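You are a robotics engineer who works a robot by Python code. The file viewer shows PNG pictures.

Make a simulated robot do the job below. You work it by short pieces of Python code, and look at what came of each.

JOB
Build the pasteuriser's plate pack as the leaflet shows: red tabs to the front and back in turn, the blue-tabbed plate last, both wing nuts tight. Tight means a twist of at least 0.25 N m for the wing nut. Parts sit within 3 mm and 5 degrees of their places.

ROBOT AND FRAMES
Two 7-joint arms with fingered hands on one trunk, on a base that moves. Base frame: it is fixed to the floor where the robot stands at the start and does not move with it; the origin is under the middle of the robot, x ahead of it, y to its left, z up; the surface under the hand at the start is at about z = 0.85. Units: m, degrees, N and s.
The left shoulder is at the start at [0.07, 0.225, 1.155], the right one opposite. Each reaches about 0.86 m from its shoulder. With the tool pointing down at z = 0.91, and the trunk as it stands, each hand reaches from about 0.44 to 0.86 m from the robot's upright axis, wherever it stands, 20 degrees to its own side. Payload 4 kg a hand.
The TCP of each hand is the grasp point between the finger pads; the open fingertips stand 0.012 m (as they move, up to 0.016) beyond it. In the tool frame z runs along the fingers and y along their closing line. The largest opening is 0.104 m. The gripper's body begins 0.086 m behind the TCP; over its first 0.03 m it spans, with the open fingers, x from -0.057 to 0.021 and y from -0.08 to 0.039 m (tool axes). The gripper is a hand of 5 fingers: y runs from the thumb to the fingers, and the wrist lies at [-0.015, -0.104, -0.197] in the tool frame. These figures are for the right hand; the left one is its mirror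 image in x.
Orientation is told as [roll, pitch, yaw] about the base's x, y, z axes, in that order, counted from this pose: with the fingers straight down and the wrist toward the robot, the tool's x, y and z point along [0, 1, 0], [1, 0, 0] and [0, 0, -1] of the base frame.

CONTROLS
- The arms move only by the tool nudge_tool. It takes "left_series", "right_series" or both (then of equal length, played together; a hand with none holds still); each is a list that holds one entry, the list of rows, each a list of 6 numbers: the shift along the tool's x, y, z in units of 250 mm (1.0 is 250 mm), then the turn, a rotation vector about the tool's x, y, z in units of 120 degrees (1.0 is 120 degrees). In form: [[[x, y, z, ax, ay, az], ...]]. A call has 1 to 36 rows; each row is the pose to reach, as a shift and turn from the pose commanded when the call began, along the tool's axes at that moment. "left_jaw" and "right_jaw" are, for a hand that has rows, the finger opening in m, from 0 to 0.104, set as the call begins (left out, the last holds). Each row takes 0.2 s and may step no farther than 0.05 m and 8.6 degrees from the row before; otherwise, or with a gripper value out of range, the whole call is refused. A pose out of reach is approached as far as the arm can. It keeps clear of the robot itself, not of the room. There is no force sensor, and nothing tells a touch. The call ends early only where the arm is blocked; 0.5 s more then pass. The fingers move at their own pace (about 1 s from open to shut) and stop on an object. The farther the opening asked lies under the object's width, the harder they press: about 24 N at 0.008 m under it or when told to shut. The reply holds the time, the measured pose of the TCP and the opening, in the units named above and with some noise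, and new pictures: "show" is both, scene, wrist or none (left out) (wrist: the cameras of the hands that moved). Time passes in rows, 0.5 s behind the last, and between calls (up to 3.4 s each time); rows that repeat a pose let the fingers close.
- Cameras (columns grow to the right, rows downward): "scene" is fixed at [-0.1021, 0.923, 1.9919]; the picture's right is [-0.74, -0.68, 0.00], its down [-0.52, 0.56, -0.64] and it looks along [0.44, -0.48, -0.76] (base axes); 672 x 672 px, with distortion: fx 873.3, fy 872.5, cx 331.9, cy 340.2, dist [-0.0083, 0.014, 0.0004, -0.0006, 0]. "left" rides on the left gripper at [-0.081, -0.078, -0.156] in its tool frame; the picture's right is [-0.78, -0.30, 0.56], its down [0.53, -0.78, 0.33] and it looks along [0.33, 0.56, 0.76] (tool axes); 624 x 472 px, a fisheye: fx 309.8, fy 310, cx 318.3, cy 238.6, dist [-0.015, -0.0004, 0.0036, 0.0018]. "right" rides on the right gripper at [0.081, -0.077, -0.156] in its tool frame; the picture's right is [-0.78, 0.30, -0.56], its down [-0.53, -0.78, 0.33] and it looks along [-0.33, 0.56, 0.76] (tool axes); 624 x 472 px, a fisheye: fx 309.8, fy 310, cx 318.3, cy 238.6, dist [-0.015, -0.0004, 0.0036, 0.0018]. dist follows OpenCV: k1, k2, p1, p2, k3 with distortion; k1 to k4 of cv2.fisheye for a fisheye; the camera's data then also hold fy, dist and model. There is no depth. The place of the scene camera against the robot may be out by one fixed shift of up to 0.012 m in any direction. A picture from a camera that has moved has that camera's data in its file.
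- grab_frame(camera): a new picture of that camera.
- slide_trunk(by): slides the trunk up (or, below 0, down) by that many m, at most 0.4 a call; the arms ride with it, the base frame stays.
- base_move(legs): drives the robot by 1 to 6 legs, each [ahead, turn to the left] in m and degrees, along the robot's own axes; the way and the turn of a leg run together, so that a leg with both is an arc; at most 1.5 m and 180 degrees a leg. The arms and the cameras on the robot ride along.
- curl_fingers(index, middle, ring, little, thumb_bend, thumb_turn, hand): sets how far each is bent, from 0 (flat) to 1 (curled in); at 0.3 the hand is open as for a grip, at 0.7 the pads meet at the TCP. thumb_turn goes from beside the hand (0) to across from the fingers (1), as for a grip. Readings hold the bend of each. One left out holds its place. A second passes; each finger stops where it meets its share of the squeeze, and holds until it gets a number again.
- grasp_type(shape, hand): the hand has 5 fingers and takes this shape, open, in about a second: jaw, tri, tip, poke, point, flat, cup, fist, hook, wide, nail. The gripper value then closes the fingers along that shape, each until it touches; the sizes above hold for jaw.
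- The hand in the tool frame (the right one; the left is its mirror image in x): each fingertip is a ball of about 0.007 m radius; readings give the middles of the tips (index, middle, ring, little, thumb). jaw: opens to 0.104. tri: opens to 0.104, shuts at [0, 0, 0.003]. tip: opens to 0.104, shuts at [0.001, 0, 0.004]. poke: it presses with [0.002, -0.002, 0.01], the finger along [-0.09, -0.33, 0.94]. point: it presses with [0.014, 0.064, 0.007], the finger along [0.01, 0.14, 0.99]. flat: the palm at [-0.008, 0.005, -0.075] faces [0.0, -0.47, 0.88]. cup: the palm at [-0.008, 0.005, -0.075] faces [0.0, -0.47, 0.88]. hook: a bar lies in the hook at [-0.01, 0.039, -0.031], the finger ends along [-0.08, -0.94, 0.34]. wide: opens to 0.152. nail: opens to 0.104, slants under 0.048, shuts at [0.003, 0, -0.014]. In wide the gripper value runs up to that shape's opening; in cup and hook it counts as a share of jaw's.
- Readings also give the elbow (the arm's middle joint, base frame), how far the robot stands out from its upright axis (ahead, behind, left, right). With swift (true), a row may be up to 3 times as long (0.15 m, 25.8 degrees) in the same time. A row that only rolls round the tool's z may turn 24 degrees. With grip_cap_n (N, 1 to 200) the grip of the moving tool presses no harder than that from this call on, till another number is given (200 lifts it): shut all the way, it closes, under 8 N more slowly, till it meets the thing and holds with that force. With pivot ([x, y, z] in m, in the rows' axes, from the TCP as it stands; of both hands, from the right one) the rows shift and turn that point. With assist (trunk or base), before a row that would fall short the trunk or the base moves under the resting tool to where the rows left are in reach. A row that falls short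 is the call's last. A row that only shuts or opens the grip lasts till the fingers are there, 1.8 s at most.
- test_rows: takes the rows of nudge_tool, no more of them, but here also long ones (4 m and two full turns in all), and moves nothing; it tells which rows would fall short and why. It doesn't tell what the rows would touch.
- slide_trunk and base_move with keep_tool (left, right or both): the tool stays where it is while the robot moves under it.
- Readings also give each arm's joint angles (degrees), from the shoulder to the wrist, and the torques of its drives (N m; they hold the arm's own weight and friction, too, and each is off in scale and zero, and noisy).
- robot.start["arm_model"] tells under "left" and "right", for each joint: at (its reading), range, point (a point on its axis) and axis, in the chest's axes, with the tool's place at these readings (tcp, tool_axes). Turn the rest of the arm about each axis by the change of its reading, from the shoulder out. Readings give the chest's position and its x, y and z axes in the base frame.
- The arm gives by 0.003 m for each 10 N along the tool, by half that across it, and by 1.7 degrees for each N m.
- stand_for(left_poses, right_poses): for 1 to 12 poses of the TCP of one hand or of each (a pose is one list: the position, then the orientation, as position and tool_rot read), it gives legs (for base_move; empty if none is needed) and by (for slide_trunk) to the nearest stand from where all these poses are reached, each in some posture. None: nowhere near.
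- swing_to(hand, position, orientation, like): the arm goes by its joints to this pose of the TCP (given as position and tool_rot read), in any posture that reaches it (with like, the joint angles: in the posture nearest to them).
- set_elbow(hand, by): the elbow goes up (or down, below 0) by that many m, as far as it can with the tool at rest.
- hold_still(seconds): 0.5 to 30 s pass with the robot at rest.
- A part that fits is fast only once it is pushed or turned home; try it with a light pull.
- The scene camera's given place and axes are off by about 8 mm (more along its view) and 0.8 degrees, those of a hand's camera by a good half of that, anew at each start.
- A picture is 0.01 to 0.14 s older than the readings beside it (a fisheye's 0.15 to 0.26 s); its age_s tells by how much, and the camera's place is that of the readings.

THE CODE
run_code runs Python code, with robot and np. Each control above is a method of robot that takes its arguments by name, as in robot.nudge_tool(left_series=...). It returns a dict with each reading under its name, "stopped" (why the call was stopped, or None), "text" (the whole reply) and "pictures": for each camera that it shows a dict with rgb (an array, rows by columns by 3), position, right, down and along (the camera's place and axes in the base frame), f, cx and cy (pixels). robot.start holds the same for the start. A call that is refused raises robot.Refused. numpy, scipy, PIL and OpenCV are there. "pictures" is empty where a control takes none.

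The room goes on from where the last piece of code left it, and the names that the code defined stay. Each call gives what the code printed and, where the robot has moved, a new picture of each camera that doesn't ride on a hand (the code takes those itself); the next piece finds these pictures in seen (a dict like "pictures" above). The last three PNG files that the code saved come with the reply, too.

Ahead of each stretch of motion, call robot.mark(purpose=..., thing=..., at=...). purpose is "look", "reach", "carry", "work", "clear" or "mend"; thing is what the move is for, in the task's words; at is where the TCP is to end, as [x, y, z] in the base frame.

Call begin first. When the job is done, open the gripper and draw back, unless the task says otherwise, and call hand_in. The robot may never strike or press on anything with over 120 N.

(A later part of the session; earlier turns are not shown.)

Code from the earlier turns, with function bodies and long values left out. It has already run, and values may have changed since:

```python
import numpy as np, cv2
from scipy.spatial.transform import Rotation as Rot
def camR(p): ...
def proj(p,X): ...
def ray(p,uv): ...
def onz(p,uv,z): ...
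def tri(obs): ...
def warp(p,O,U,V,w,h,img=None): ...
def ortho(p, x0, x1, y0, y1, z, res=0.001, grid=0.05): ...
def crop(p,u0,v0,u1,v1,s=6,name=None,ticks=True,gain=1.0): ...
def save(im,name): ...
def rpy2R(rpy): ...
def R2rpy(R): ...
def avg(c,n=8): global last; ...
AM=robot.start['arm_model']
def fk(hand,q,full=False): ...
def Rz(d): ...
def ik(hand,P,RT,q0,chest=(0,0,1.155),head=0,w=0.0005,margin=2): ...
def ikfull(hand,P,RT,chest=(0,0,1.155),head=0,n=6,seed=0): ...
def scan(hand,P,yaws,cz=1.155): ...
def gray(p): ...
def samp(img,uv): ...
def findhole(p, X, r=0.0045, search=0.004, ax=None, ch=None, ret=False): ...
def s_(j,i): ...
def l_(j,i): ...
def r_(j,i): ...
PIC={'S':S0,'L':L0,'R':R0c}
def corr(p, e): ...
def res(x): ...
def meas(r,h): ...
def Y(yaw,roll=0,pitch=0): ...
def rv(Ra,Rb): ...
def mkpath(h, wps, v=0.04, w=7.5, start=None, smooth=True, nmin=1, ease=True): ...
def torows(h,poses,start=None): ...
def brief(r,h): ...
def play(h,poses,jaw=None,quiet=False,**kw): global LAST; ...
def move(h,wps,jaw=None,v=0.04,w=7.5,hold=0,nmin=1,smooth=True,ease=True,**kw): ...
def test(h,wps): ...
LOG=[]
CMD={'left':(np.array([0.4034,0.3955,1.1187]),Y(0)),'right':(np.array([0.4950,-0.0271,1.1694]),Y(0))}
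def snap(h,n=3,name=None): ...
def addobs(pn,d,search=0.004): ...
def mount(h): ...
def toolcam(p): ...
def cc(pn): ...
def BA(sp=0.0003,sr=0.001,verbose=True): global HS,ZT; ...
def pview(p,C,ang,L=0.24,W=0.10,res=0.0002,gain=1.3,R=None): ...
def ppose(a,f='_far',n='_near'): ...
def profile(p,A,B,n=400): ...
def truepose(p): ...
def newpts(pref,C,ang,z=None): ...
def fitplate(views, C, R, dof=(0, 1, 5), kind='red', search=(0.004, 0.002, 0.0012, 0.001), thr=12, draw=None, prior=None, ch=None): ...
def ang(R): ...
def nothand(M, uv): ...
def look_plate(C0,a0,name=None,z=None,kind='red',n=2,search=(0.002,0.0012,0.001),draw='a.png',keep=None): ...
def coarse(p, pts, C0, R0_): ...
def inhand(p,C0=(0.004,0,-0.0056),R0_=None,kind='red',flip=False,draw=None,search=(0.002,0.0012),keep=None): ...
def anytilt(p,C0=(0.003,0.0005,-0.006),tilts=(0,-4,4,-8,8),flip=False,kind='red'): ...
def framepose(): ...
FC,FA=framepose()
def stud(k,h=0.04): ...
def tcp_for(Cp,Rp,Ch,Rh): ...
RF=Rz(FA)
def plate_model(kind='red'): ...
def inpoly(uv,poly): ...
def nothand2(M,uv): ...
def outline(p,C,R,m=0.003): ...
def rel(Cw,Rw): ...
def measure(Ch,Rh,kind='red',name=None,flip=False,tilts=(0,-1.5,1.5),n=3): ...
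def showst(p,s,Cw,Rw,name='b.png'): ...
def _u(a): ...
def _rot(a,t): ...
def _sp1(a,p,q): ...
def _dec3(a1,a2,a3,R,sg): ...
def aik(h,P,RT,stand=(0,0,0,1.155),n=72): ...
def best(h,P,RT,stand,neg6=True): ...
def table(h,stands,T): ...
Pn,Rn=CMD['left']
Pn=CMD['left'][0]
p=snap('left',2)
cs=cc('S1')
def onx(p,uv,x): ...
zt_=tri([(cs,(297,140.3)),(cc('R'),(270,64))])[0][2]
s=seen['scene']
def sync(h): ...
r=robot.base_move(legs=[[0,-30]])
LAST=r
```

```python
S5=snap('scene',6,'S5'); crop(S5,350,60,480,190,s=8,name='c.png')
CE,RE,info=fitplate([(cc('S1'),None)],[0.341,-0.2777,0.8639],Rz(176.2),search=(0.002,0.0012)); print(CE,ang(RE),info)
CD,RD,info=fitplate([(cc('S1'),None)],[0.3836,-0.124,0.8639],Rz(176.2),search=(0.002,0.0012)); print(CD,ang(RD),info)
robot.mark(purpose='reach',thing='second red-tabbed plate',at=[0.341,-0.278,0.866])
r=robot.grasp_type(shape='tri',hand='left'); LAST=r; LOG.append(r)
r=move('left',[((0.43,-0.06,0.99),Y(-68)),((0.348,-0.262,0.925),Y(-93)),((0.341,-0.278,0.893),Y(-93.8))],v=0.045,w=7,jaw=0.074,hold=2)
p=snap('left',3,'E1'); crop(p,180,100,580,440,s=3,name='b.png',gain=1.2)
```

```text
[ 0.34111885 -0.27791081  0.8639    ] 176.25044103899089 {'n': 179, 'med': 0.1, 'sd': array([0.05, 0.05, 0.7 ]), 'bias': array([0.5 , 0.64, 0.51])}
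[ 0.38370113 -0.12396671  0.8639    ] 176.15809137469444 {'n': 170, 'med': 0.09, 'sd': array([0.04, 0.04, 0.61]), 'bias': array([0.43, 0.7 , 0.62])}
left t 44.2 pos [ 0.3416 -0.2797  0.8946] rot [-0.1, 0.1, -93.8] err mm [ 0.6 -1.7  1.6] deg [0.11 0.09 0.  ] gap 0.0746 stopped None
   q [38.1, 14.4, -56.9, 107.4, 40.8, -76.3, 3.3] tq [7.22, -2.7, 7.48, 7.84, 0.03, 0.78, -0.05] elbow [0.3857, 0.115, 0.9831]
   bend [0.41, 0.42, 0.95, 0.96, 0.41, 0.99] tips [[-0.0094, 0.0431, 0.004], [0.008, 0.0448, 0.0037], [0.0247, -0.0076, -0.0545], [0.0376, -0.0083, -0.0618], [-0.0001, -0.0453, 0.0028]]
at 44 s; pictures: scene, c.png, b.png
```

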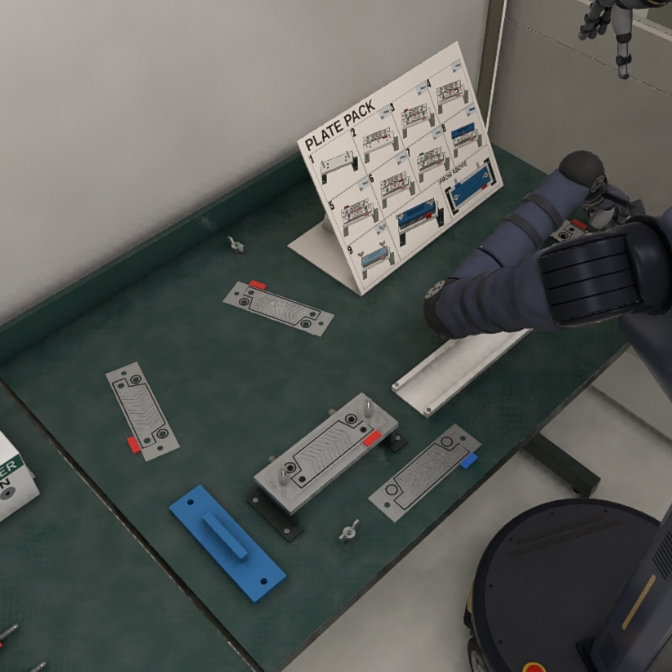

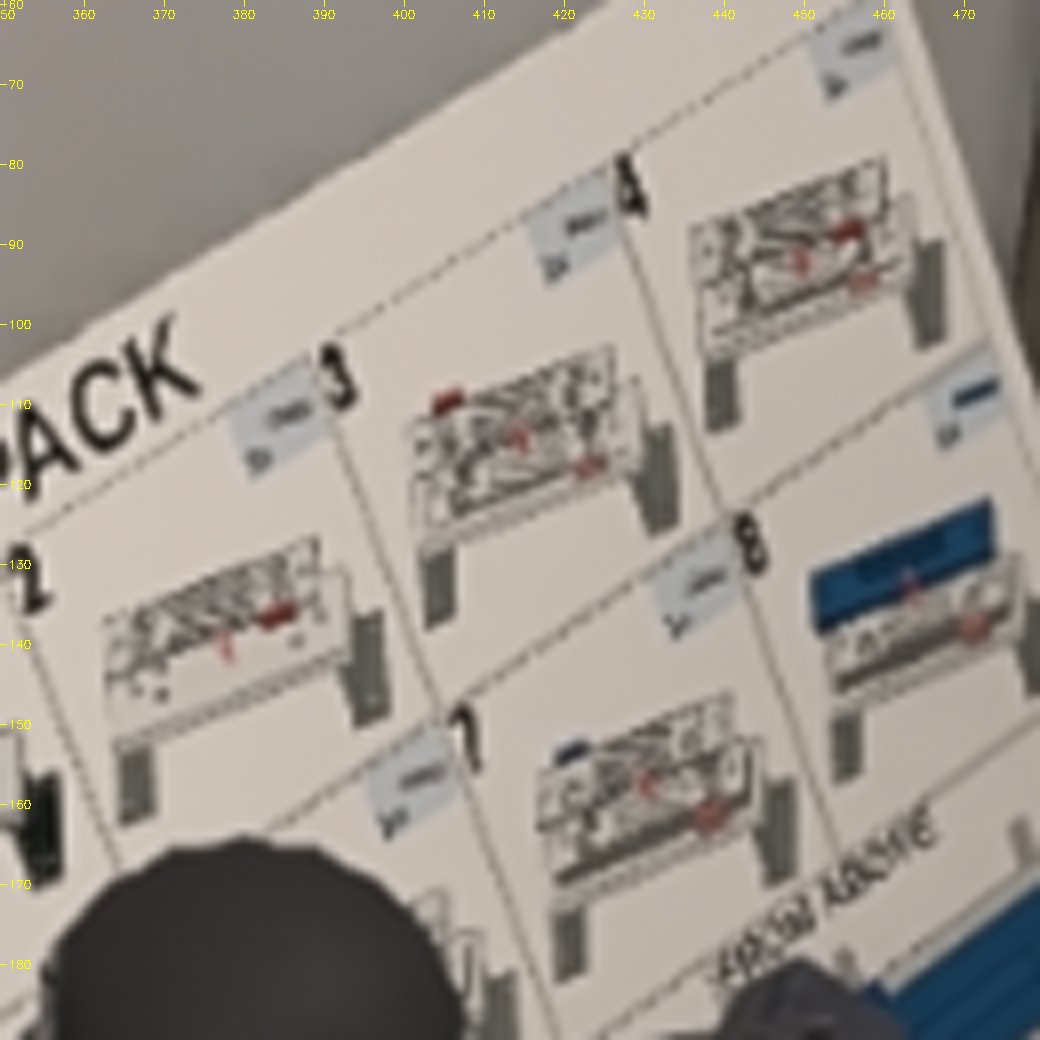

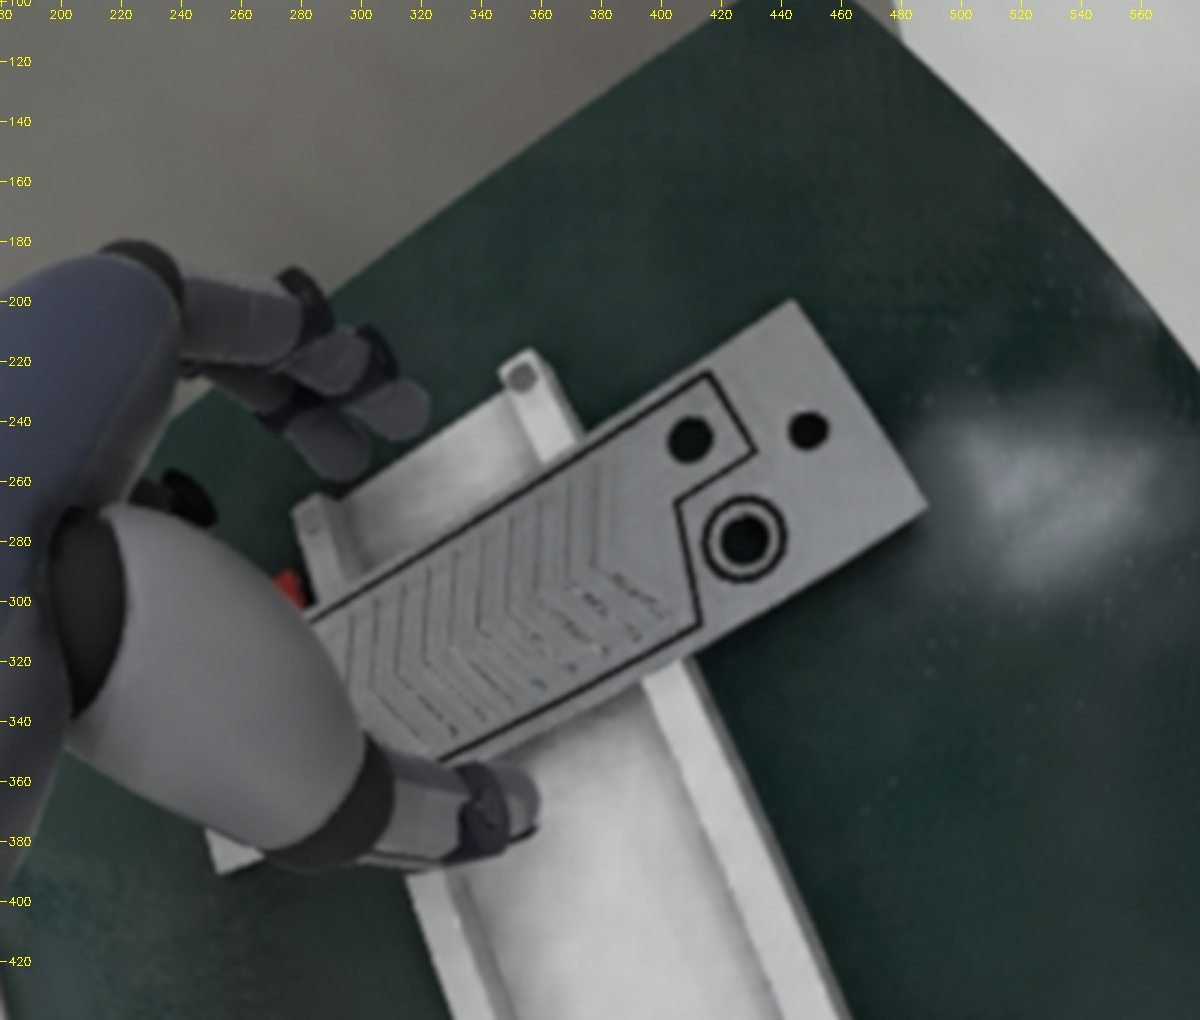

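```python
HANDT=[(0,0),(60,0),(170,175),(285,183),(312,208),(330,236),(322,252),(306,265),(290,275),(290,305),(308,340),(340,345),(364,350),(368,375),(350,392),(320,397),(275,396),(246,380),(198,350),(180,410),(150,472),(0,472)]
def nothandT(M,uv): return ~inpoly(uv,HANDT)
p=PIC['E1']; Pt,Rt=truepose(p)
C,R,info=fitplate([(cc(p),nothandT)],CE,RE,search=(0.003,0.002,0.0012),thr=8); print(C,ang(R),info)
C,R,info=fitplate([(cc(p),nothandT)],C,R,dof=(0,1,2,5),search=(0.0012,0.001),thr=8,draw='a.png'); print(C,ang(R),info,'in tool',Rt.T@(C-Pt),Pt)
def simarm(h,poses,q0,stand,wt=None,k0=0.0,qref=None):
    q=np.array(q0,float); rg=np.array(AM[h]['range']); out=[]; wt=np.ones(7) if wt is None else np.array(wt,float)
    Rb=Rz(stand[2]); o=np.array([stand[0],stand[1],stand[3]])
    for P,RT in poses:
        Pc=Rb.T@(P-o); Rc=Rb.T@RT
        for it in range(6):
            p,R,pts,axs=fk(h,q,True); J=np.vstack([np.cross(axs,p-pts).T,axs.T]); e=np.r_[Pc-p,Rot.from_matrix(Rc@R.T).as_rotvec()]
            Wi=np.diag(1/wt); Jp=Wi@J.T@np.linalg.inv(J@Wi@J.T+1e-5*np.eye(6)); dq=np.degrees(Jp@e)
            if k0 and it<2: dq+=(np.eye(7)-Jp@J)@(k0*(qref-q))
            q=np.clip(q+dq,rg[:,0],rg[:,1])
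        p,R,pts,axs=fk(h,q,True); out.append((q.copy(),Rb@pts[3]+o,Rb@pts[5]+o))
    return out
ST=(0,0,-30,1.23)
ps=mkpath('left',[((0.43,-0.06,0.99),Y(-68)),((0.348,-0.262,0.925),Y(-93)),((0.341,-0.278,0.893),Y(-93.8))],0.02,3,start=(np.array([0.525,0.142,1.049]),Y(-39.8)))
o=simarm('left',ps,[-13.8,59.0,37.6,133.9,70.1,-89.5,13.7],ST); print(o[-1][0].round(1),o[-1][1].round(3),LAST['left_joint angles'],LAST['left_elbow'])
for a in o[::4]: print(a[1].round(3))
```

```text
[ 0.34311304 -0.27895369  0.8639    ] 176.28019268516914 {'n': 105, 'med': 0.09, 'sd': array([0.02, 0.03, 0.39]), 'bias': array([0.27, 0.24, 0.24])}
[ 0.34311538 -0.27897626  0.8638381 ] 176.28116462580425 {'n': 106, 'med': 0.09, 'sd': array([0.02, 0.07, 0.16, 0.38]), 'bias': array([0.28, 0.24, 0.24])} in tool [ 0.00318418 -0.00079644  0.03024144] [ 0.33998955 -0.27958702  0.89408994]
[ 38.1  15.  -57.  107.9  40.7 -76.1   3.5] [0.388 0.116 0.983] [38.1, 14.4, -56.9, 107.4, 40.8, -76.3, 3.3] [0.3857, 0.115, 0.9831]
[0.299 0.421 1.072]
[0.329 0.419 1.096]
[0.373 0.378 1.084]
[0.398 0.305 1.036]
[0.409 0.23  1.009]
[0.407 0.163 0.997]
[0.394 0.118 0.988]
at 44 s; pictures: a.png
```

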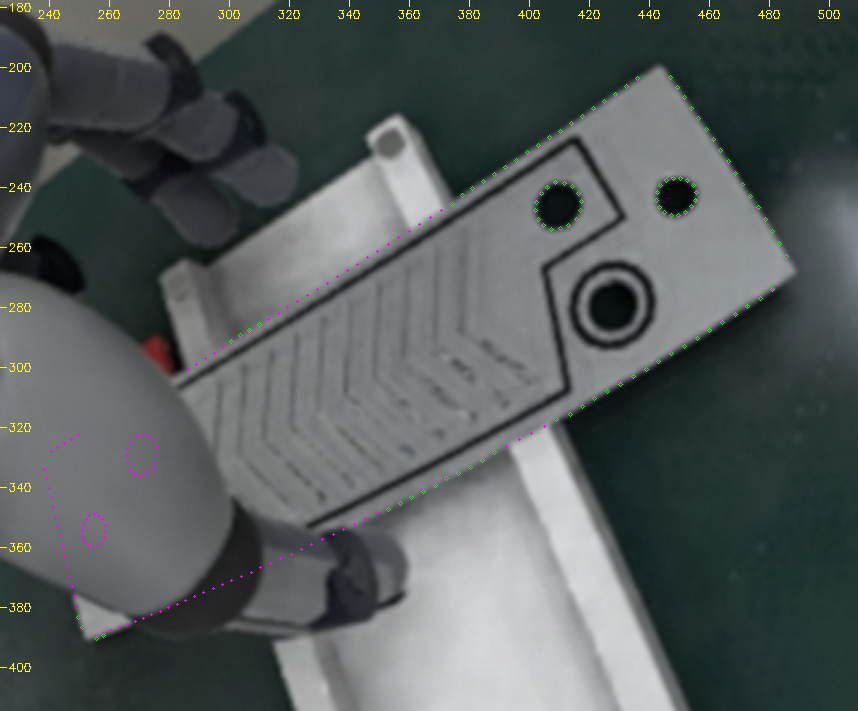

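```python
CMD['left']=(np.array([0.3408,-0.2796,0.8943]),Y(-93.8))
P0,Rg=CMD['left']; G=P0+Rg@np.array([0.0052,-0.0006,0.0267]); print(G)
robot.mark(purpose='reach',thing='second red-tabbed plate',at=[float(a) for a in G])
r=move('left',[(G+[0,0,0.010],Rg),(G,Rg)],v=0.011)
r=play('left',[(G,Rg)],jaw=0.0,grip_cap_n=14)
p=snap('left',2); Pt,Rt=truepose(p)
RFL=np.diag([1.,-1,-1])@Rz(180)
Ch,Rh,info=fitplate([(toolcam(p),nothandT)],[-0.002,0,0.0035],RFL,search=(0.002,0.0012),thr=8)
Ch,Rh,info=fitplate([(toolcam(p),nothandT)],Ch,Rh,dof=range(6),search=(0.0012,0.001),thr=8,draw='a.png'); print((Ch*1000).round(2),Rot.from_matrix(Rh@RFL.T).as_rotvec(degrees=True).round(2),info)
crop(p,180,100,580,440,s=3,name='b.png',gain=1.2)
```

```text
[ 0.34602833 -0.27934594  0.8676    ]
left t 45.2 pos [ 0.3475 -0.2806  0.8668] rot [-0.1, 0.1, -93.7] err mm [ 1.5 -1.3 -0.8] deg [0.11 0.09 0.1 ] gap 0.0746 stopped None
   q [36.2, 15.2, -57.6, 104.6, 40.0, -72.3, 1.0] tq [7.6, -2.77, 7.06, 8.09, 0.14, 0.77, -0.13] elbow [0.3798, 0.1201, 0.9774]
   bend [0.41, 0.42, 0.95, 0.96, 0.41, 0.99] tips [[-0.0094, 0.0431, 0.004], [0.008, 0.0448, 0.0037], [0.0247, -0.0076, -0.0545], [0.0376, -0.0083, -0.0618], [-0.0001, -0.0453, 0.0028]]
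left t 46.9 pos [ 0.3474 -0.2806  0.867 ] rot [-0.1, 0.0, -93.7] err mm [ 1.4 -1.3 -0.6] deg [0.01 0.1  0.1 ] gap 0.049 stopped None
   q [36.2, 15.2, -57.6, 104.6, 40.0, -72.3, 1.0] tq [7.46, -3.31, 7.22, 8.13, 0.14, 0.65, -0.11] elbow [0.3798, 0.1201, 0.9774]
   bend [0.51, 0.52, 0.98, 0.99, 0.51, 1.0] tips [[-0.008, 0.0307, 0.0042], [0.0077, 0.0307, 0.0037], [0.0256, -0.0067, -0.0599], [0.0361, -0.0078, -0.0664], [0.0003, -0.0359, 0.0034]]
[-3.26 -1.24  2.74] [ 0.04  0.25 -0.22] {'n': 115, 'med': 0.1, 'sd': array([0.03, 0.1 , 0.19, 2.63, 1.7 , 0.68]), 'bias': array([0.15, 0.11, 0.37])}
at 47 s; pictures: scene, a.png, b.png
```

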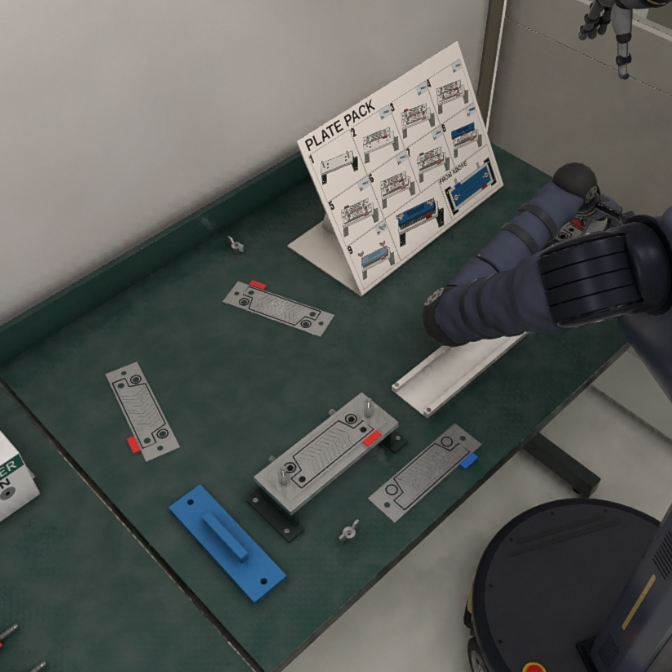

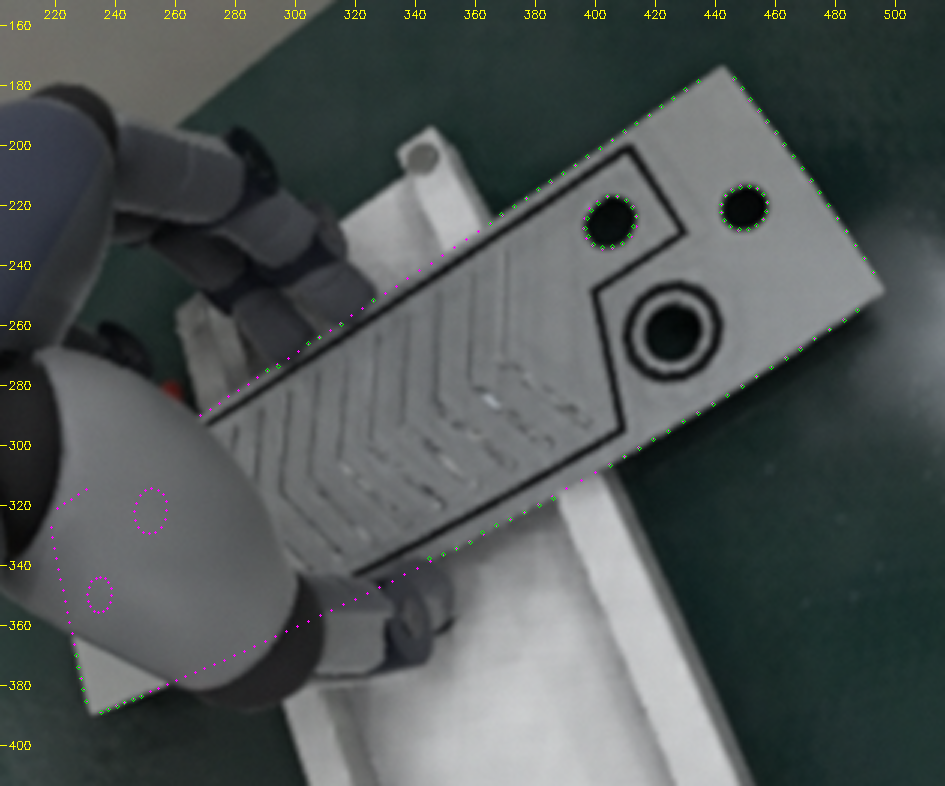

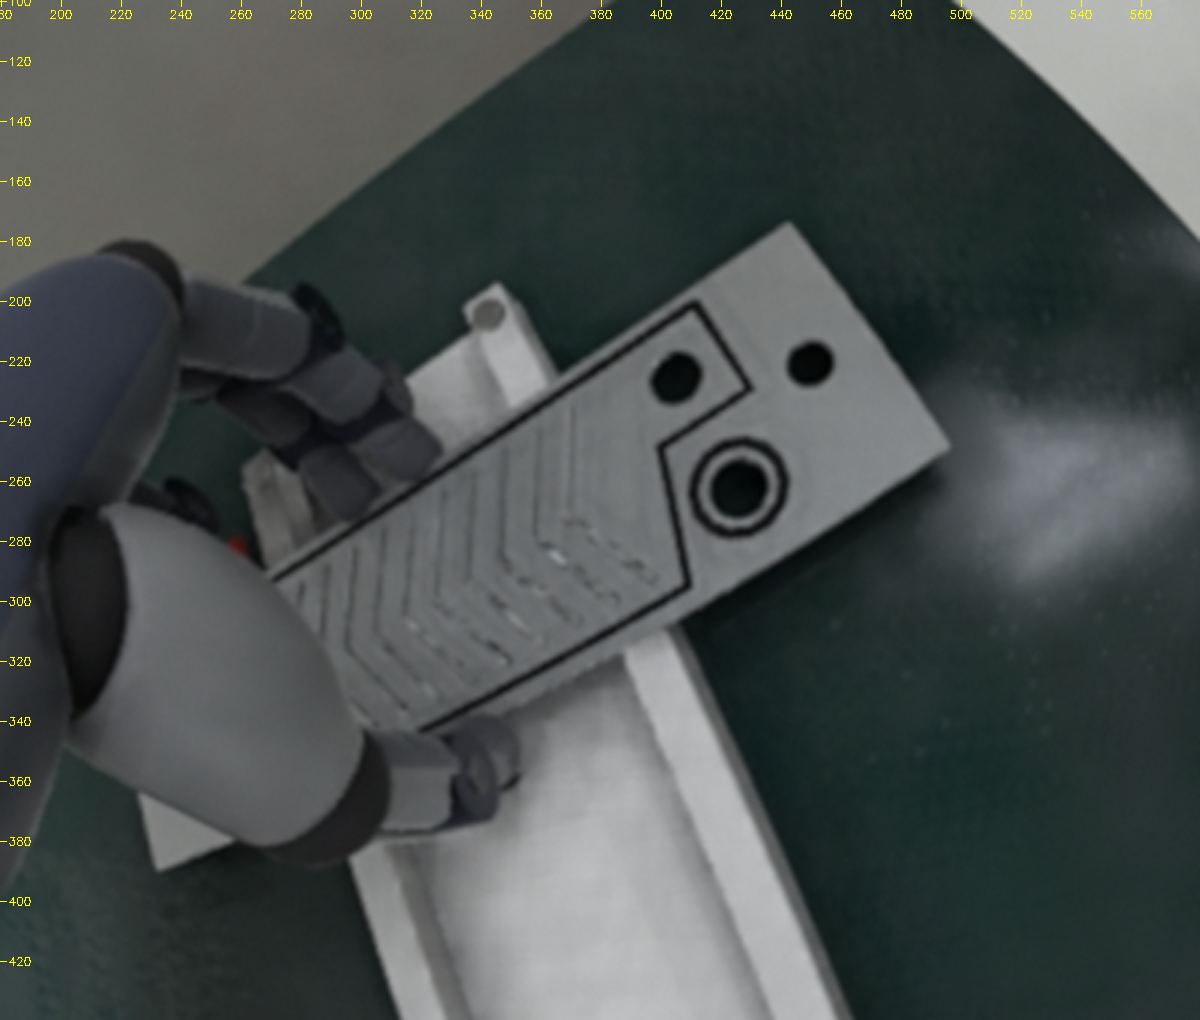

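```python
def boxd(Q,lo,hi): return np.linalg.norm(np.maximum(np.maximum(np.array(lo)-Q,Q-np.array(hi)),0),axis=1)
def clear(h,wps,start=None,q0=None,stand=None,verbose=True):
    stand=stand or ST; q0=LAST[h+'_joint angles'] if q0 is None else q0
    ps=mkpath(h,wps,0.02,3,start=start,ease=False); o=simarm(h,ps,q0,stand); rg=np.array(AM[h]['range'])
    S=Rz(stand[2])@np.array(AM[h]['point'][1])+[stand[0],stand[1],stand[3]]; d={'frame':9,'bench':9,'leaflet':9}; mg=999; em=0
    for (q,e,w),(P,R) in zip(o,ps):
        Q=np.vstack([np.linspace(S,e,8),np.linspace(e,w,8)]); rr=np.r_[np.full(8,0.058),np.linspace(0.058,0.045,8)]
        d['frame']=min(d['frame'],(np.minimum(boxd(Q,(0.34,0.29,0),(0.435,0.515,0.935)),np.minimum(boxd(Q,stud(1,0),stud(1,0.06)),boxd(Q,stud(-1,0),stud(-1,0.06))))-rr).min())
        d['bench']=min(d['bench'],(boxd(Q,(0.19,-0.42,0),(1,1,0.87))-rr).min())
        Lf=np.array([[0.586+0.15*t,y,0.85+0.267*t] for t in np.linspace(0,1,8) for y in np.linspace(-0.33,0.096,12)])
        Hd=np.array([[0.081*(-1 if h=='left' else 1),-0.078,-0.156],[0,0.05,-0.06],[0,0.05,0],[0,-0.05,0],[0,-0.03,-0.12]])@R.T+P
        d['leaflet']=min(d['leaflet'],(np.linalg.norm(Q[:,None]-Lf,axis=2).min(1)-rr).min(),np.linalg.norm(Hd[:,None]-Lf,axis=2).min()-0.035)
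        m=np.minimum(q-rg[:,0],rg[:,1]-q); 
        if m.min()<mg: mg=m.min(); jm=int(np.argmin(m))+1
    if verbose: print('clear',{k:round(v,3) for k,v in d.items()},'margin',round(mg,1),'joint',jm,'min q4',round(min(a[0][3] for a in o)),'end q',o[-1][0].round(0),'elbow',o[-1][1].round(3))
    return o[-1][0]
RB=RF@Rz(180)
Pn,Rn=tcp_for(FC+[0,0,0.0485],RB,Ch,Rh); print(Pn,R2rpy(Rn))
wps=[(G+[0,0,0.045],Rg),((0.40,-0.18,0.985),Y(-85)),((0.46,0.10,1.02),Y(-45)),((0.41,0.36,1.0),Y(-9)),(Pn+[0,0,0.018],Rn),(Pn,Rn)]
clear('left',wps+[(Pn-[0,0,0.04],Rn)]); print(test('left',wps))
```

```text
[0.38925977 0.40571254 0.96160344] [-0.25205675 -0.04220821 -4.01907651]
clear {'frame': np.float64(0.019), 'bench': np.float64(0.054), 'leaflet': np.float64(0.127)} margin 0.0 joint 4 min q4 107 end q [-41.   9.  80. 129.  63. -84. -20.] elbow [0.026 0.325 0.984]
left hand would fall short: row 9, 10, 11, 12, 13, 14, 15, 16, 17 (row 9: joint 4 at its end (1 is at the shoulder); short by 0.012 m and 2.0 degrees; another posture of the arm reaches the last pose; with assist the robot looks for a place from which the rows are in reach)
left fingertips at the last pose, as now bent (base frame): [[0.419, 0.396, 0.957], [0.42, 0.412, 0.957], [0.384, 0.432, 1.021], [0.383, 0.443, 1.027], [0.354, 0.408, 0.958]]
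at 47 s; pictures: scene
```

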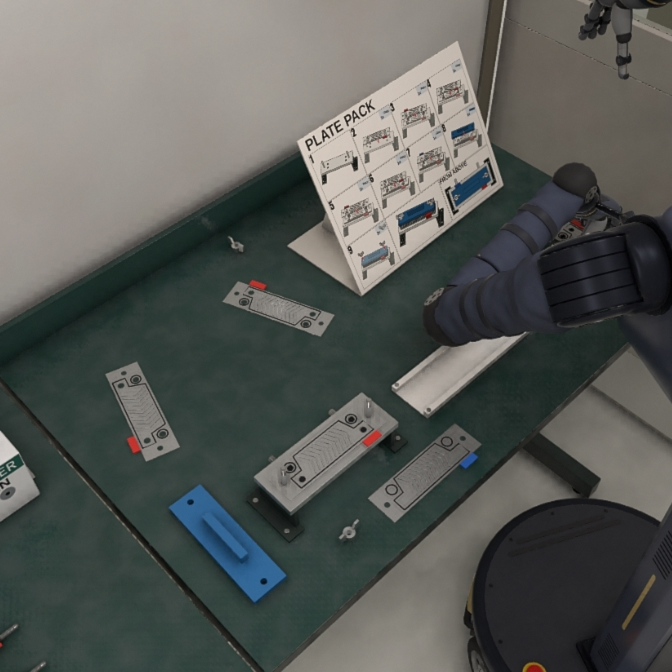

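```python
wps=[(G+[0,0,0.045],Rg),((0.41,-0.17,0.975),Y(-93)),((0.485,0.06,1.0),Y(-80)),((0.48,0.30,1.0),Y(-45)),((0.41,0.395,0.992),Y(-12)),(Pn+[0,0,0.014],Rn),(Pn,Rn)]
clear('left',wps+[(Pn-[0,0,0.04],Rn)]); t=test('left',wps); print(t)
def measure2(Ch,Rh,keep,kind='red',flip=False,name=None,tilts=(0,),n=3,ch=None,show=True):
    p=snap('left',n,name); Pt,Rt=truepose(p); P2,R2=meas(LAST,'left'); tc=toolcam(p); bst=None
    for t in tilts:
        C,R,info=fitplate([(tc,keep)],Ch,Rot.from_euler('y',t,degrees=True).as_matrix()@Rh,dof=range(6),search=(0.0015,0.001,0.001),thr=8,kind=kind,ch=ch)
        sc=info['n']/(1+(info['med']/0.15)**2)
        if bst is None or sc>bst[0]: bst=(sc,C,R)
    C,R,info=fitplate([(tc,keep)],bst[1],bst[2],dof=range(6),search=(0.001,),thr=8,kind=kind,draw='a.png',ch=ch)
    print('in hand',(C*1000).round(2),'change',((C-Ch)*1000).round(2),Rot.from_matrix(R@Rh.T).as_rotvec(degrees=True).round(2),info)
    F=Rz(180) if flip else np.eye(3)
    print('by picture:',rel(Pt+Rt@C,Rt@R@F)); print('by reading:',rel(P2+R2@C,R2@R@F))
    s=snap('scene',4)
    if show: showst(p,s,Pt+Rt@C,Rt@R)
    return C,R,p,s
if t.startswith('every'):
    robot.mark(purpose='carry',thing='second red-tabbed plate',at=[float(a) for a in Pn])
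    r=move('left',wps,v=0.042,w=7,hold=2)
    Ch,Rh,p,s=measure2(Ch,Rh,nothandT,flip=True,name='H4')
```

```text
clear {'frame': np.float64(0.029), 'bench': np.float64(0.054), 'leaflet': np.float64(0.111)} margin 12.2 joint 4 min q4 107 end q [-43.   9.  80. 129.  64. -82. -19.] elbow [0.02  0.33  0.991]
every row is in reach
left fingertips at the last pose, as now bent (base frame): [[0.419, 0.396, 0.957], [0.42, 0.412, 0.957], [0.384, 0.432, 1.021], [0.383, 0.443, 1.027], [0.354, 0.408, 0.958]]
left t 52.5 pos [0.3888 0.4064 0.9624] rot [-0.3, -0.1, -3.9] err mm [-0.5  0.7  0.8] deg [-0.05 -0.05  0.12] gap 0.0487 stopped None
   q [-43.0, 12.8, 85.1, 131.4, 67.0, -87.7, -14.8] tq [-5.47, 9.03, 6.94, 6.11, 0.32, 0.61, -0.07] elbow [0.0324, 0.3474, 0.9948]
   bend [0.52, 0.52, 1.0, 1.0, 0.51, 1.0] tips [[-0.0091, 0.0299, 0.004], [0.0088, 0.0299, 0.0043], [0.025, -0.0046, -0.066], [0.0374, -0.006, -0.071], [-0.0014, -0.0347, 0.0027]]
in hand [-3.29 -1.57  3.29] change [-0.03 -0.33  0.55] [ 0.27  0.27 -0.13] {'n': 98, 'med': 0.13, 'sd': array([0.04, 0.18, 0.32, 5.46, 2.65, 1.08]), 'bias': array([ 0.13, -0.24, -0.06])}
by picture: right hole-tip [ 0.81 -0.06  5.32] left hole-tip [0.81 0.73 5.94] rot [ 0.21 -0.21  0.27]
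by reading: right hole-tip [0.62 0.45 6.4 ] left hole-tip [0.61 1.2  7.08] rot [ 0.21 -0.23  0.25]
at 53 s; pictures: scene, a.png, b.png
```

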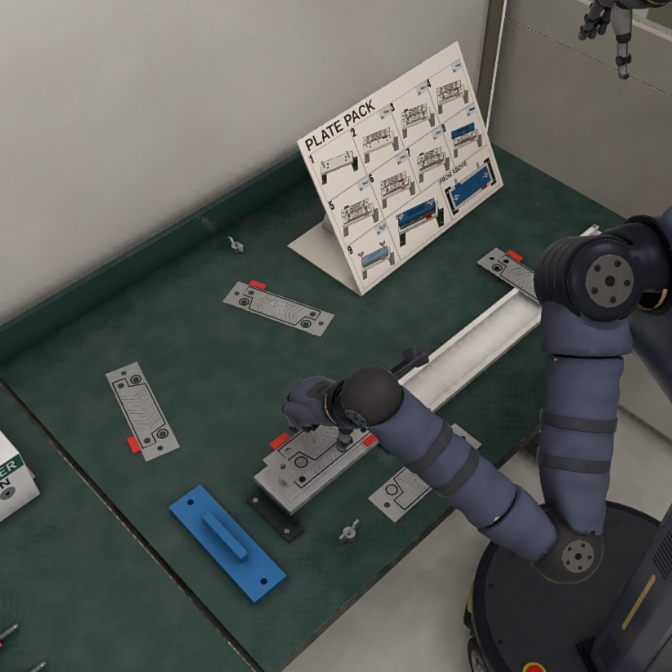

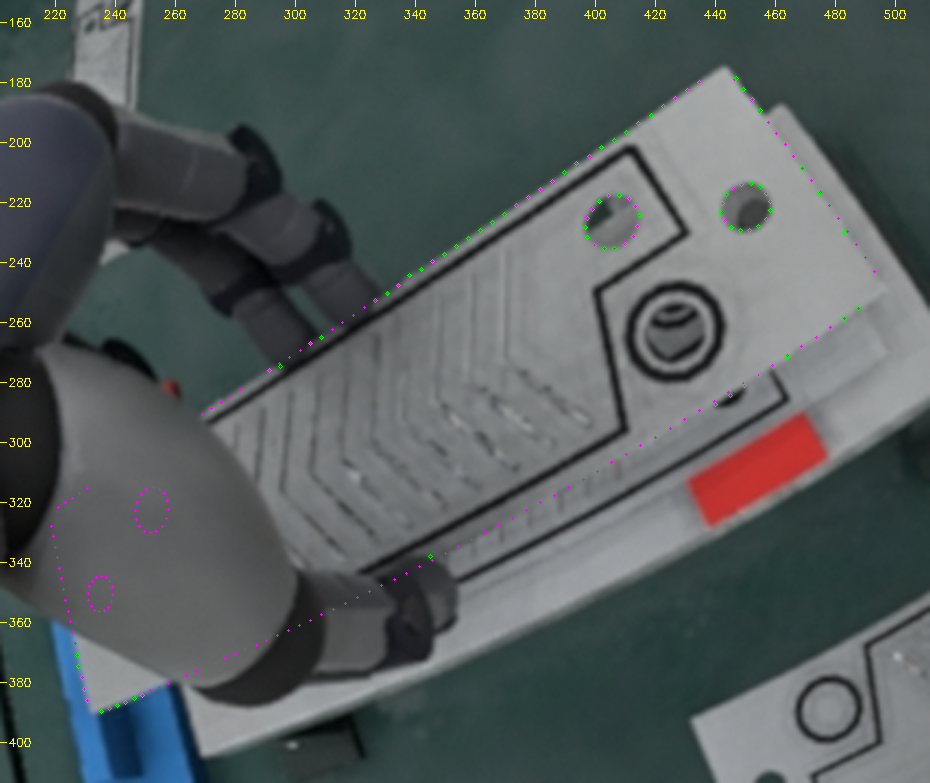

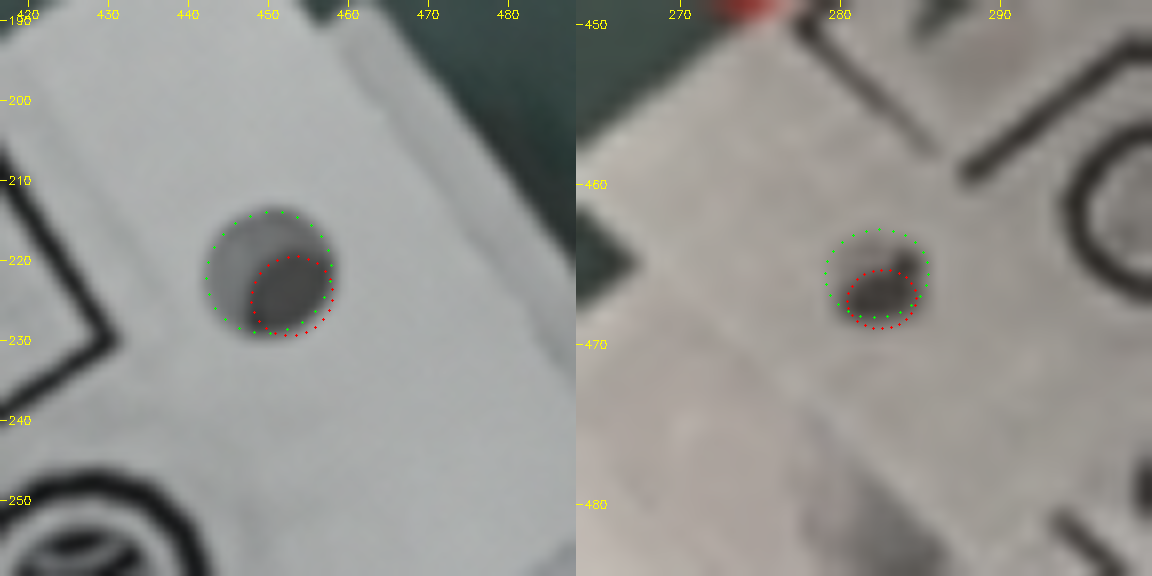

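```python
def insert(du,dv,dyaw,total,dtilt=0,first=(0.002,0.005,0.008,0.012),step=0.009):
    P0,R0_=CMD['left']; P0=P0+RF@[du,dv,0]; R1=Rz(dyaw)@Rot.from_rotvec(RF@[0,np.radians(dtilt),0]).as_matrix()@R0_
    n=int(np.ceil((total-first[-1]-0.002)/step)); ds=list(first)+list(np.linspace(first[-1],total-0.002,n+1)[1:])+[total]
    return play('left',[(P0-[0,0,d],R1) for d in ds])
robot.mark(purpose='carry',thing='second red-tabbed plate',at=[0.3895,0.405,0.9235])
r=insert(-0.0007,-0.0005,-0.25,0.0378)
Ch,Rh,p,s=measure2(Ch,Rh,nothandT,flip=True,name='H5',show=False)
save(np.hstack([crop(p,330,140,530,340,s=3,gain=1.3),crop(s,245,425,320,500,s=8,gain=1.3)]),'b.png')
```

```text
left t 54.5 pos [0.3893 0.4056 0.9229] rot [-0.2, 0.0, -4.3] err mm [-0.4  0.6 -0.9] deg [ 0.06  0.04 -0.03] gap 0.0488 stopped None
   q [-41.7, 9.0, 80.3, 129.0, 63.4, -83.2, -19.8] tq [-4.86, 8.79, 6.51, 6.3, 0.26, 0.74, -0.16] elbow [0.023, 0.3266, 0.9875]
   bend [0.52, 0.52, 1.0, 1.0, 0.51, 1.0] tips [[-0.0091, 0.0299, 0.004], [0.0088, 0.0299, 0.0043], [0.025, -0.0046, -0.066], [0.0374, -0.006, -0.071], [-0.0014, -0.0347, 0.0027]]
in hand [-3.25 -1.84  2.76] change [ 0.04 -0.27 -0.53] [-0.11 -0.77 -0.12] {'n': 117, 'med': 0.12, 'sd': array([0.05, 0.16, 0.29, 3.93, 2.36, 1.02]), 'bias': array([ 0.03, -0.15,  0.26])}
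by picture: right hole-tip [  0.32   0.35 -31.39] left hole-tip [  0.31   0.37 -32.96] rot [0.17 0.53 0.  ]
by reading: right hole-tip [ -0.08   0.62 -31.57] left hole-tip [ -0.09   0.52 -32.89] rot [ 0.21  0.45 -0.03]
at 54 s; pictures: scene, a.png, b.png
```

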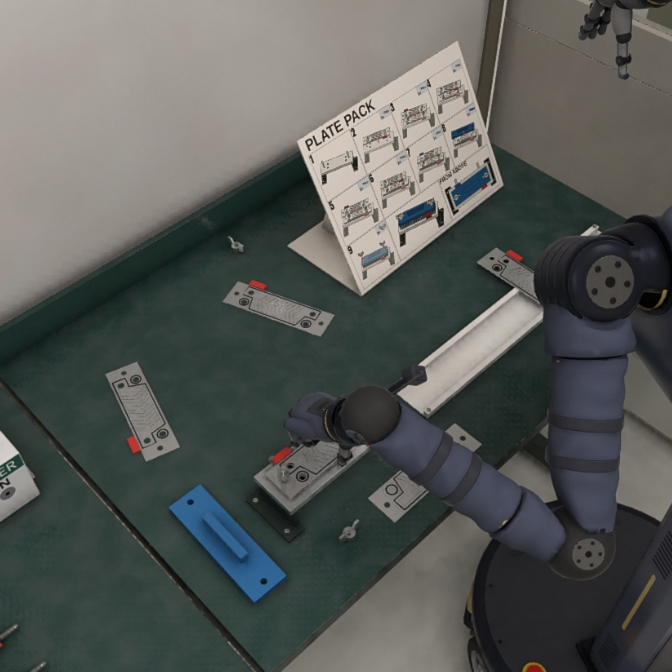

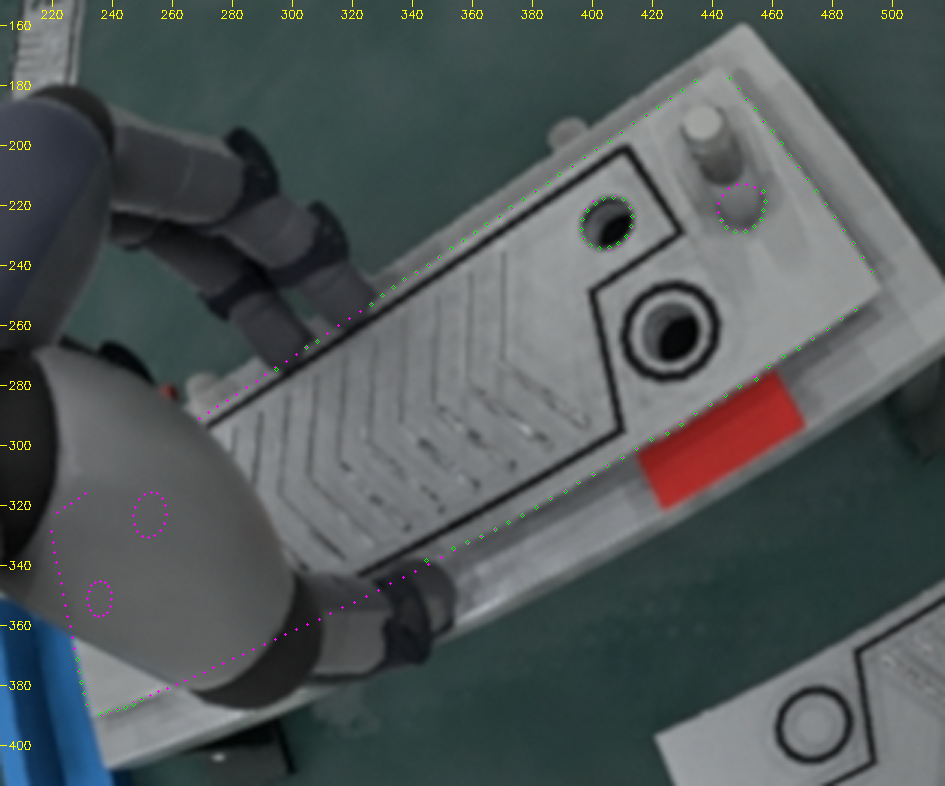

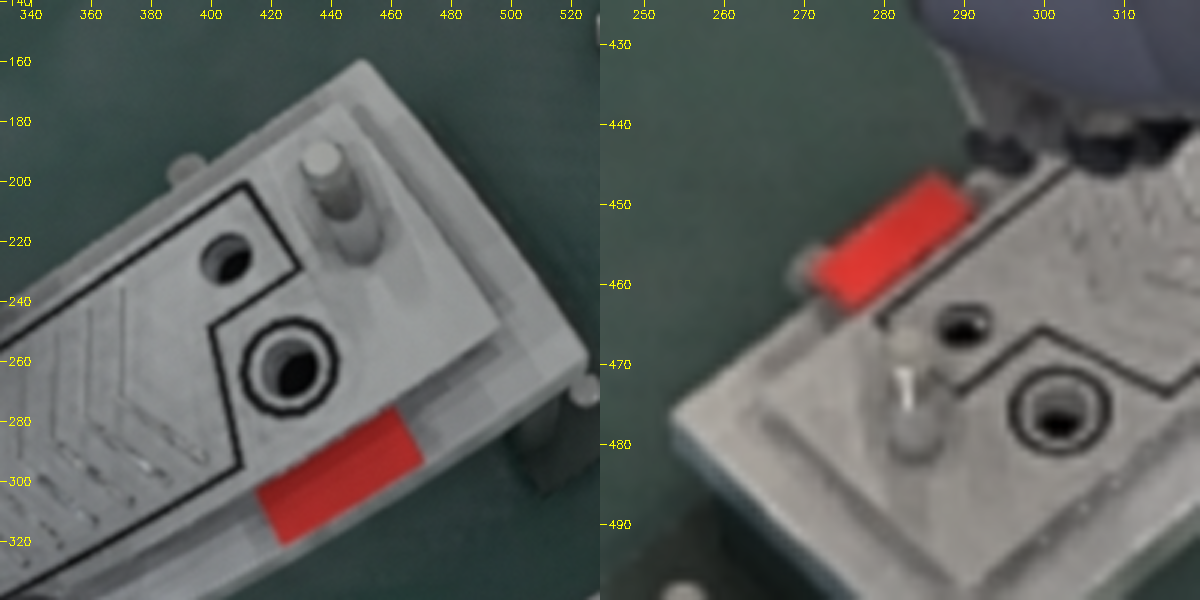

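```python
P0,R0_=CMD['left']; GD=CD+Rz(176.2)@[0.019,0,0]; GD[2]=0.8672
wps=[(P0+[0,0,0.05],R0_),((0.45,0.37,1.0),Y(8)),((0.505,0.20,1.0),Y(40)),((0.44,-0.03,0.95),Y(75)),(GD+[0,0,0.04],Y(86.2)),(GD+[0,0,0.026],Y(86.2))]
q=clear('left',wps+[(GD,Y(86.2))]); print(test('left',wps+[(GD,Y(86.2))]))
wb=[(GD+[0,0,0.045],Y(86.2)),((0.44,-0.03,0.96),Y(75)),((0.505,0.20,1.0),Y(40)),((0.44,0.38,0.995),Y(5)),((0.389,0.42,0.976),Y(-3.8)),((0.389,0.42,0.92),Y(-3.8))]
clear('left',wb,start=(GD,Y(86.2)),q0=q)
```

```text
clear {'frame': np.float64(0.074), 'bench': np.float64(0.083), 'leaflet': np.float64(0.099)} margin 0.0 joint 6 min q4 99 end q [ 119.  -23. -147.   99.  147.  -57.  172.] elbow [ 0.338 -0.096  1.36 ]
left hand would fall short: row 11, 12, 13, 14, 15 (row 11: joint 6, 7 at its end (1 is at the shoulder); short by 0.051 m and 7.0 degrees; another posture of the arm reaches the last pose; with assist the robot looks for a place from which the rows are in reach)
left fingertips at the last pose, as now bent (base frame): [[0.376, -0.093, 0.863], [0.358, -0.092, 0.863], [0.339, -0.125, 0.933], [0.327, -0.126, 0.938], [0.363, -0.157, 0.864]]
clear {'frame': np.float64(0.133), 'bench': np.float64(0.163), 'leaflet': np.float64(0.101)} margin 0.0 joint 2 min q4 100 end q [  78.  147. -115.  127.   76.  -22.    5.] elbow [0.043 0.46  1.279]
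at 54 s; pictures: scene
```

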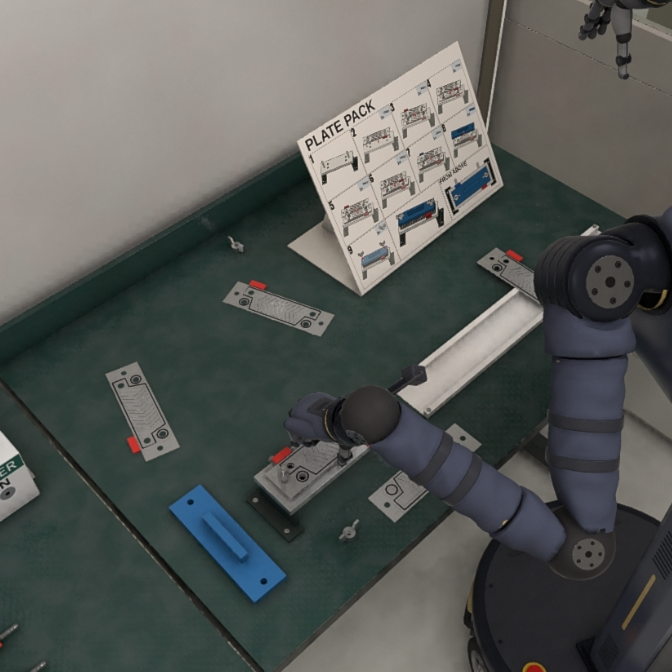

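```python
def lst(h,P_,y,st=None,k=5,R=None):
    o=aik(h,P_,Y(y) if R is None else R,st or ST)
    if o is None: print('   none'); return
    o=o[o[:,7]>3]
    for sg in(-1,1):
        oo=o[np.sign(o[:,5])==sg]
        for a in oo[::max(1,len(oo)//k)]: print('   ',a[:8].round(0).astype(int).tolist(),a[8:].round(2))
for nm,P_,y in [('D86',GD,86.2),('fr180',(0.388,0.4025,0.95),176.2),('F176',(0.2765,0.303,0.845),176.2),('F-4',(0.2765,0.303,0.845),-3.8),('C107',(0.682,0.216,0.845),106.9)]:
    print(nm); lst('left',P_,y)
```

```text
D86
    [77, 12, -105, 97, 90, -108, -154, 7] [0.47 0.04 1.15]
    [84, 9, -113, 97, 97, -100, -155, 15] [0.47 0.03 1.19]
    [91, 6, -121, 97, 103, -93, -156, 16] [0.47 0.01 1.22]
    [97, 2, -128, 97, 109, -85, -158, 14] [ 0.46 -0.01  1.26]
    [102, -3, -135, 97, 116, -78, -161, 11] [ 0.44 -0.03  1.28]
    [107, -8, -141, 97, 123, -72, -165, 6] [ 0.42 -0.05  1.31]
    [77, 12, -105, 97, -90, 108, 26, 7] [0.47 0.04 1.15]
    [84, 9, -113, 97, -83, 100, 25, 15] [0.47 0.03 1.19]
    [91, 6, -121, 97, -77, 93, 24, 22] [0.47 0.01 1.22]
    [97, 2, -128, 97, -71, 85, 22, 19] [ 0.46 -0.01  1.26]
    [102, -3, -135, 97, -64, 78, 19, 12] [ 0.44 -0.03  1.28]
    [107, -8, -141, 97, -57, 72, 15, 6] [ 0.42 -0.05  1.31]
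fr180
    [112, 21, 116, 111, -146, -57, 111, 18] [0.48 0.13 1.34]
    [89, 12, 105, 111, -122, -75, 92, 33] [0.49 0.08 1.22]
    [65, 9, 91, 111, -105, -98, 82, 17] [0.46 0.08 1.09]
    [148, 40, 126, 111, 160, -52, 158, 4] [0.41 0.28 1.43]
    [57, 115, -87, 111, 107, -96, -162, 10] [0.24 0.48 1.3 ]
    [-28, 138, -54, 111, 155, -53, 163, 9] [0.39 0.3  1.43]
    [112, 21, 116, 111, 34, 57, -69, 31] [0.48 0.13 1.34]
    [77, 10, 98, 111, 67, 86, -94, 29] [0.48 0.07 1.15]
    [156, 44, 126, 111, -31, 55, -13, 14] [0.38 0.32 1.43]
    [120, 25, 119, 111, 23, 52, -60, 28] [0.47 0.16 1.37]
    [23, 119, -68, 111, -62, 80, 12, 28] [0.28 0.44 1.37]
    [-28, 138, -54, 111, -25, 53, -17, 9] [0.39 0.3  1.43]
F176
    [93, 10, 136, 131, -106, -42, 89, 11] [0.49 0.06 1.23]
    [61, -13, 113, 131, -86, -84, 84, 10] [ 0.39 -0.03  1.06]
    [153, 66, 135, 131, 106, -41, -142, 12] [0.38 0.39 1.33]
    [108, 123, -143, 131, 81, -97, -139, 4] [0.18 0.48 1.16]
    [6, 106, -68, 131, 98, -55, -138, 13] [0.33 0.44 1.31]
    [93, 10, 136, 131, 74, 42, -91, 11] [0.49 0.06 1.23]
    [61, -13, 113, 131, 94, 84, -96, 10] [ 0.39 -0.03  1.06]
    [153, 66, 135, 131, -74, 41, 38, 12] [0.38 0.39 1.33]
    [108, 123, -143, 131, -99, 97, 41, 4] [0.18 0.48 1.16]
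    [6, 106, -68, 131, -82, 55, 42, 13] [0.33 0.44 1.31]
    [-56, 135, -34, 131, -32, 18, 3, 10] [0.46 0.27 1.34]
F-4
C107
    [91, 1, 133, 66, -159, -55, 107, 5] [0.47 0.01 1.22]
    [75, -8, 102, 66, -121, -67, 91, 15] [ 0.44 -0.02  1.14]
    [57, -6, 69, 66, -91, -86, 85, 17] [0.41 0.   1.06]
    [42, 4, 39, 66, -61, -105, 90, 10] [0.39 0.08 1.  ]
    [62, 54, -78, 66, 60, -105, 148, 10] [0.46 0.29 1.14]
    [91, 50, -131, 66, 90, -86, 153, 16] [0.49 0.26 1.22]
    [93, 2, 137, 66, 15, 54, -69, 10] [0.47 0.02 1.23]
    [75, -8, 102, 66, 59, 67, -89, 15] [ 0.44 -0.02  1.14]
    [55, -5, 65, 66, 94, 89, -95, 18] [0.4  0.01 1.05]
    [39, 9, 31, 66, 128, 109, -87, 6] [0.39 0.1  0.99]
    [75, 55, -102, 66, -107, 97, -29, 18] [0.47 0.28 1.17]
at 54 s; pictures: none, as the robot has not moved
```

```python
wps=[(P0+[0,0,0.05],R0_),((0.44,0.36,1.0),Y(-25)),((0.485,0.22,1.0),Y(-60)),((0.45,0.0,0.97),Y(-88)),(GD+[0,0,0.04],Y(-93.8)),(GD+[0,0,0.026],Y(-93.8))]
q=clear('left',wps+[(GD,Y(-93.8))])
for mid in [[((0.42,-0.02,0.98),Y(-100)),((0.45,0.16,1.0),Y(-125)),((0.41,0.33,1.0),Y(-165))],
            [((0.40,-0.02,0.98),Y(-120)),((0.40,0.16,1.0),Y(-160)),((0.39,0.33,1.0),Y(-180))],
            [((0.45,-0.02,0.98),Y(-94)),((0.48,0.16,1.0),Y(-96)),((0.42,0.36,1.0),Y(-120))]]:
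    wb=[(GD+[0,0,0.045],Y(-93.8))]+mid+[((0.388,0.42,0.976),Y(-183.8)),((0.388,0.42,0.92),Y(-183.8))]
    clear('left',wb,start=(GD,Y(-93.8)),q0=q)
    print(test('left',wps+[(GD,Y(-93.8))]+wb).split('\n')[0])
```

```text
clear {'frame': np.float64(-0.012), 'bench': np.float64(0.058), 'leaflet': np.float64(0.113)} margin 11.1 joint 4 min q4 126 end q [ 20.  39. -44. 126.  48. -70.  -6.] elbow [0.361 0.28  0.986]
clear {'frame': np.float64(-0.01), 'bench': np.float64(0.062), 'leaflet': np.float64(0.148)} margin 0.0 joint 6 min q4 107 end q [ -66.   59.   60.  107.   87. -115. -162.] elbow [0.198 0.481 1.157]
left hand would fall short: row 29, 30, 31, 32 (row 29: joint 1, 6 at its end (1 is at the shoulder); short by 0.04 m and 8.0 degrees; another posture of the arm reaches the last pose; with assist the robot looks for a place from which the rows are in reach)
clear {'frame': np.float64(-0.01), 'bench': np.float64(0.062), 'leaflet': np.float64(0.164)} margin 0.0 joint 7 min q4 107 end q [  19.  116.  -70.  107.  117.  -76. -171.] elbow [0.294 0.441 1.354]
every row is in reach
clear {'frame': np.float64(-0.01), 'bench': np.float64(0.062), 'leaflet': np.float64(0.134)} margin 0.0 joint 6 min q4 102 end q [ -66.   59.   60.  107.   87. -115. -162.] elbow [0.198 0.481 1.157]
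left hand would fall short: row 16, 17, 18, 19 (row 16: joint 1, 6 at its end (1 is at the shoulder); short by 0.015 m and 9.0 degrees; another posture of the arm reaches the last pose; with assist the robot looks for a place from which the rows are in reach)
at 54 s; pictures: scene
```

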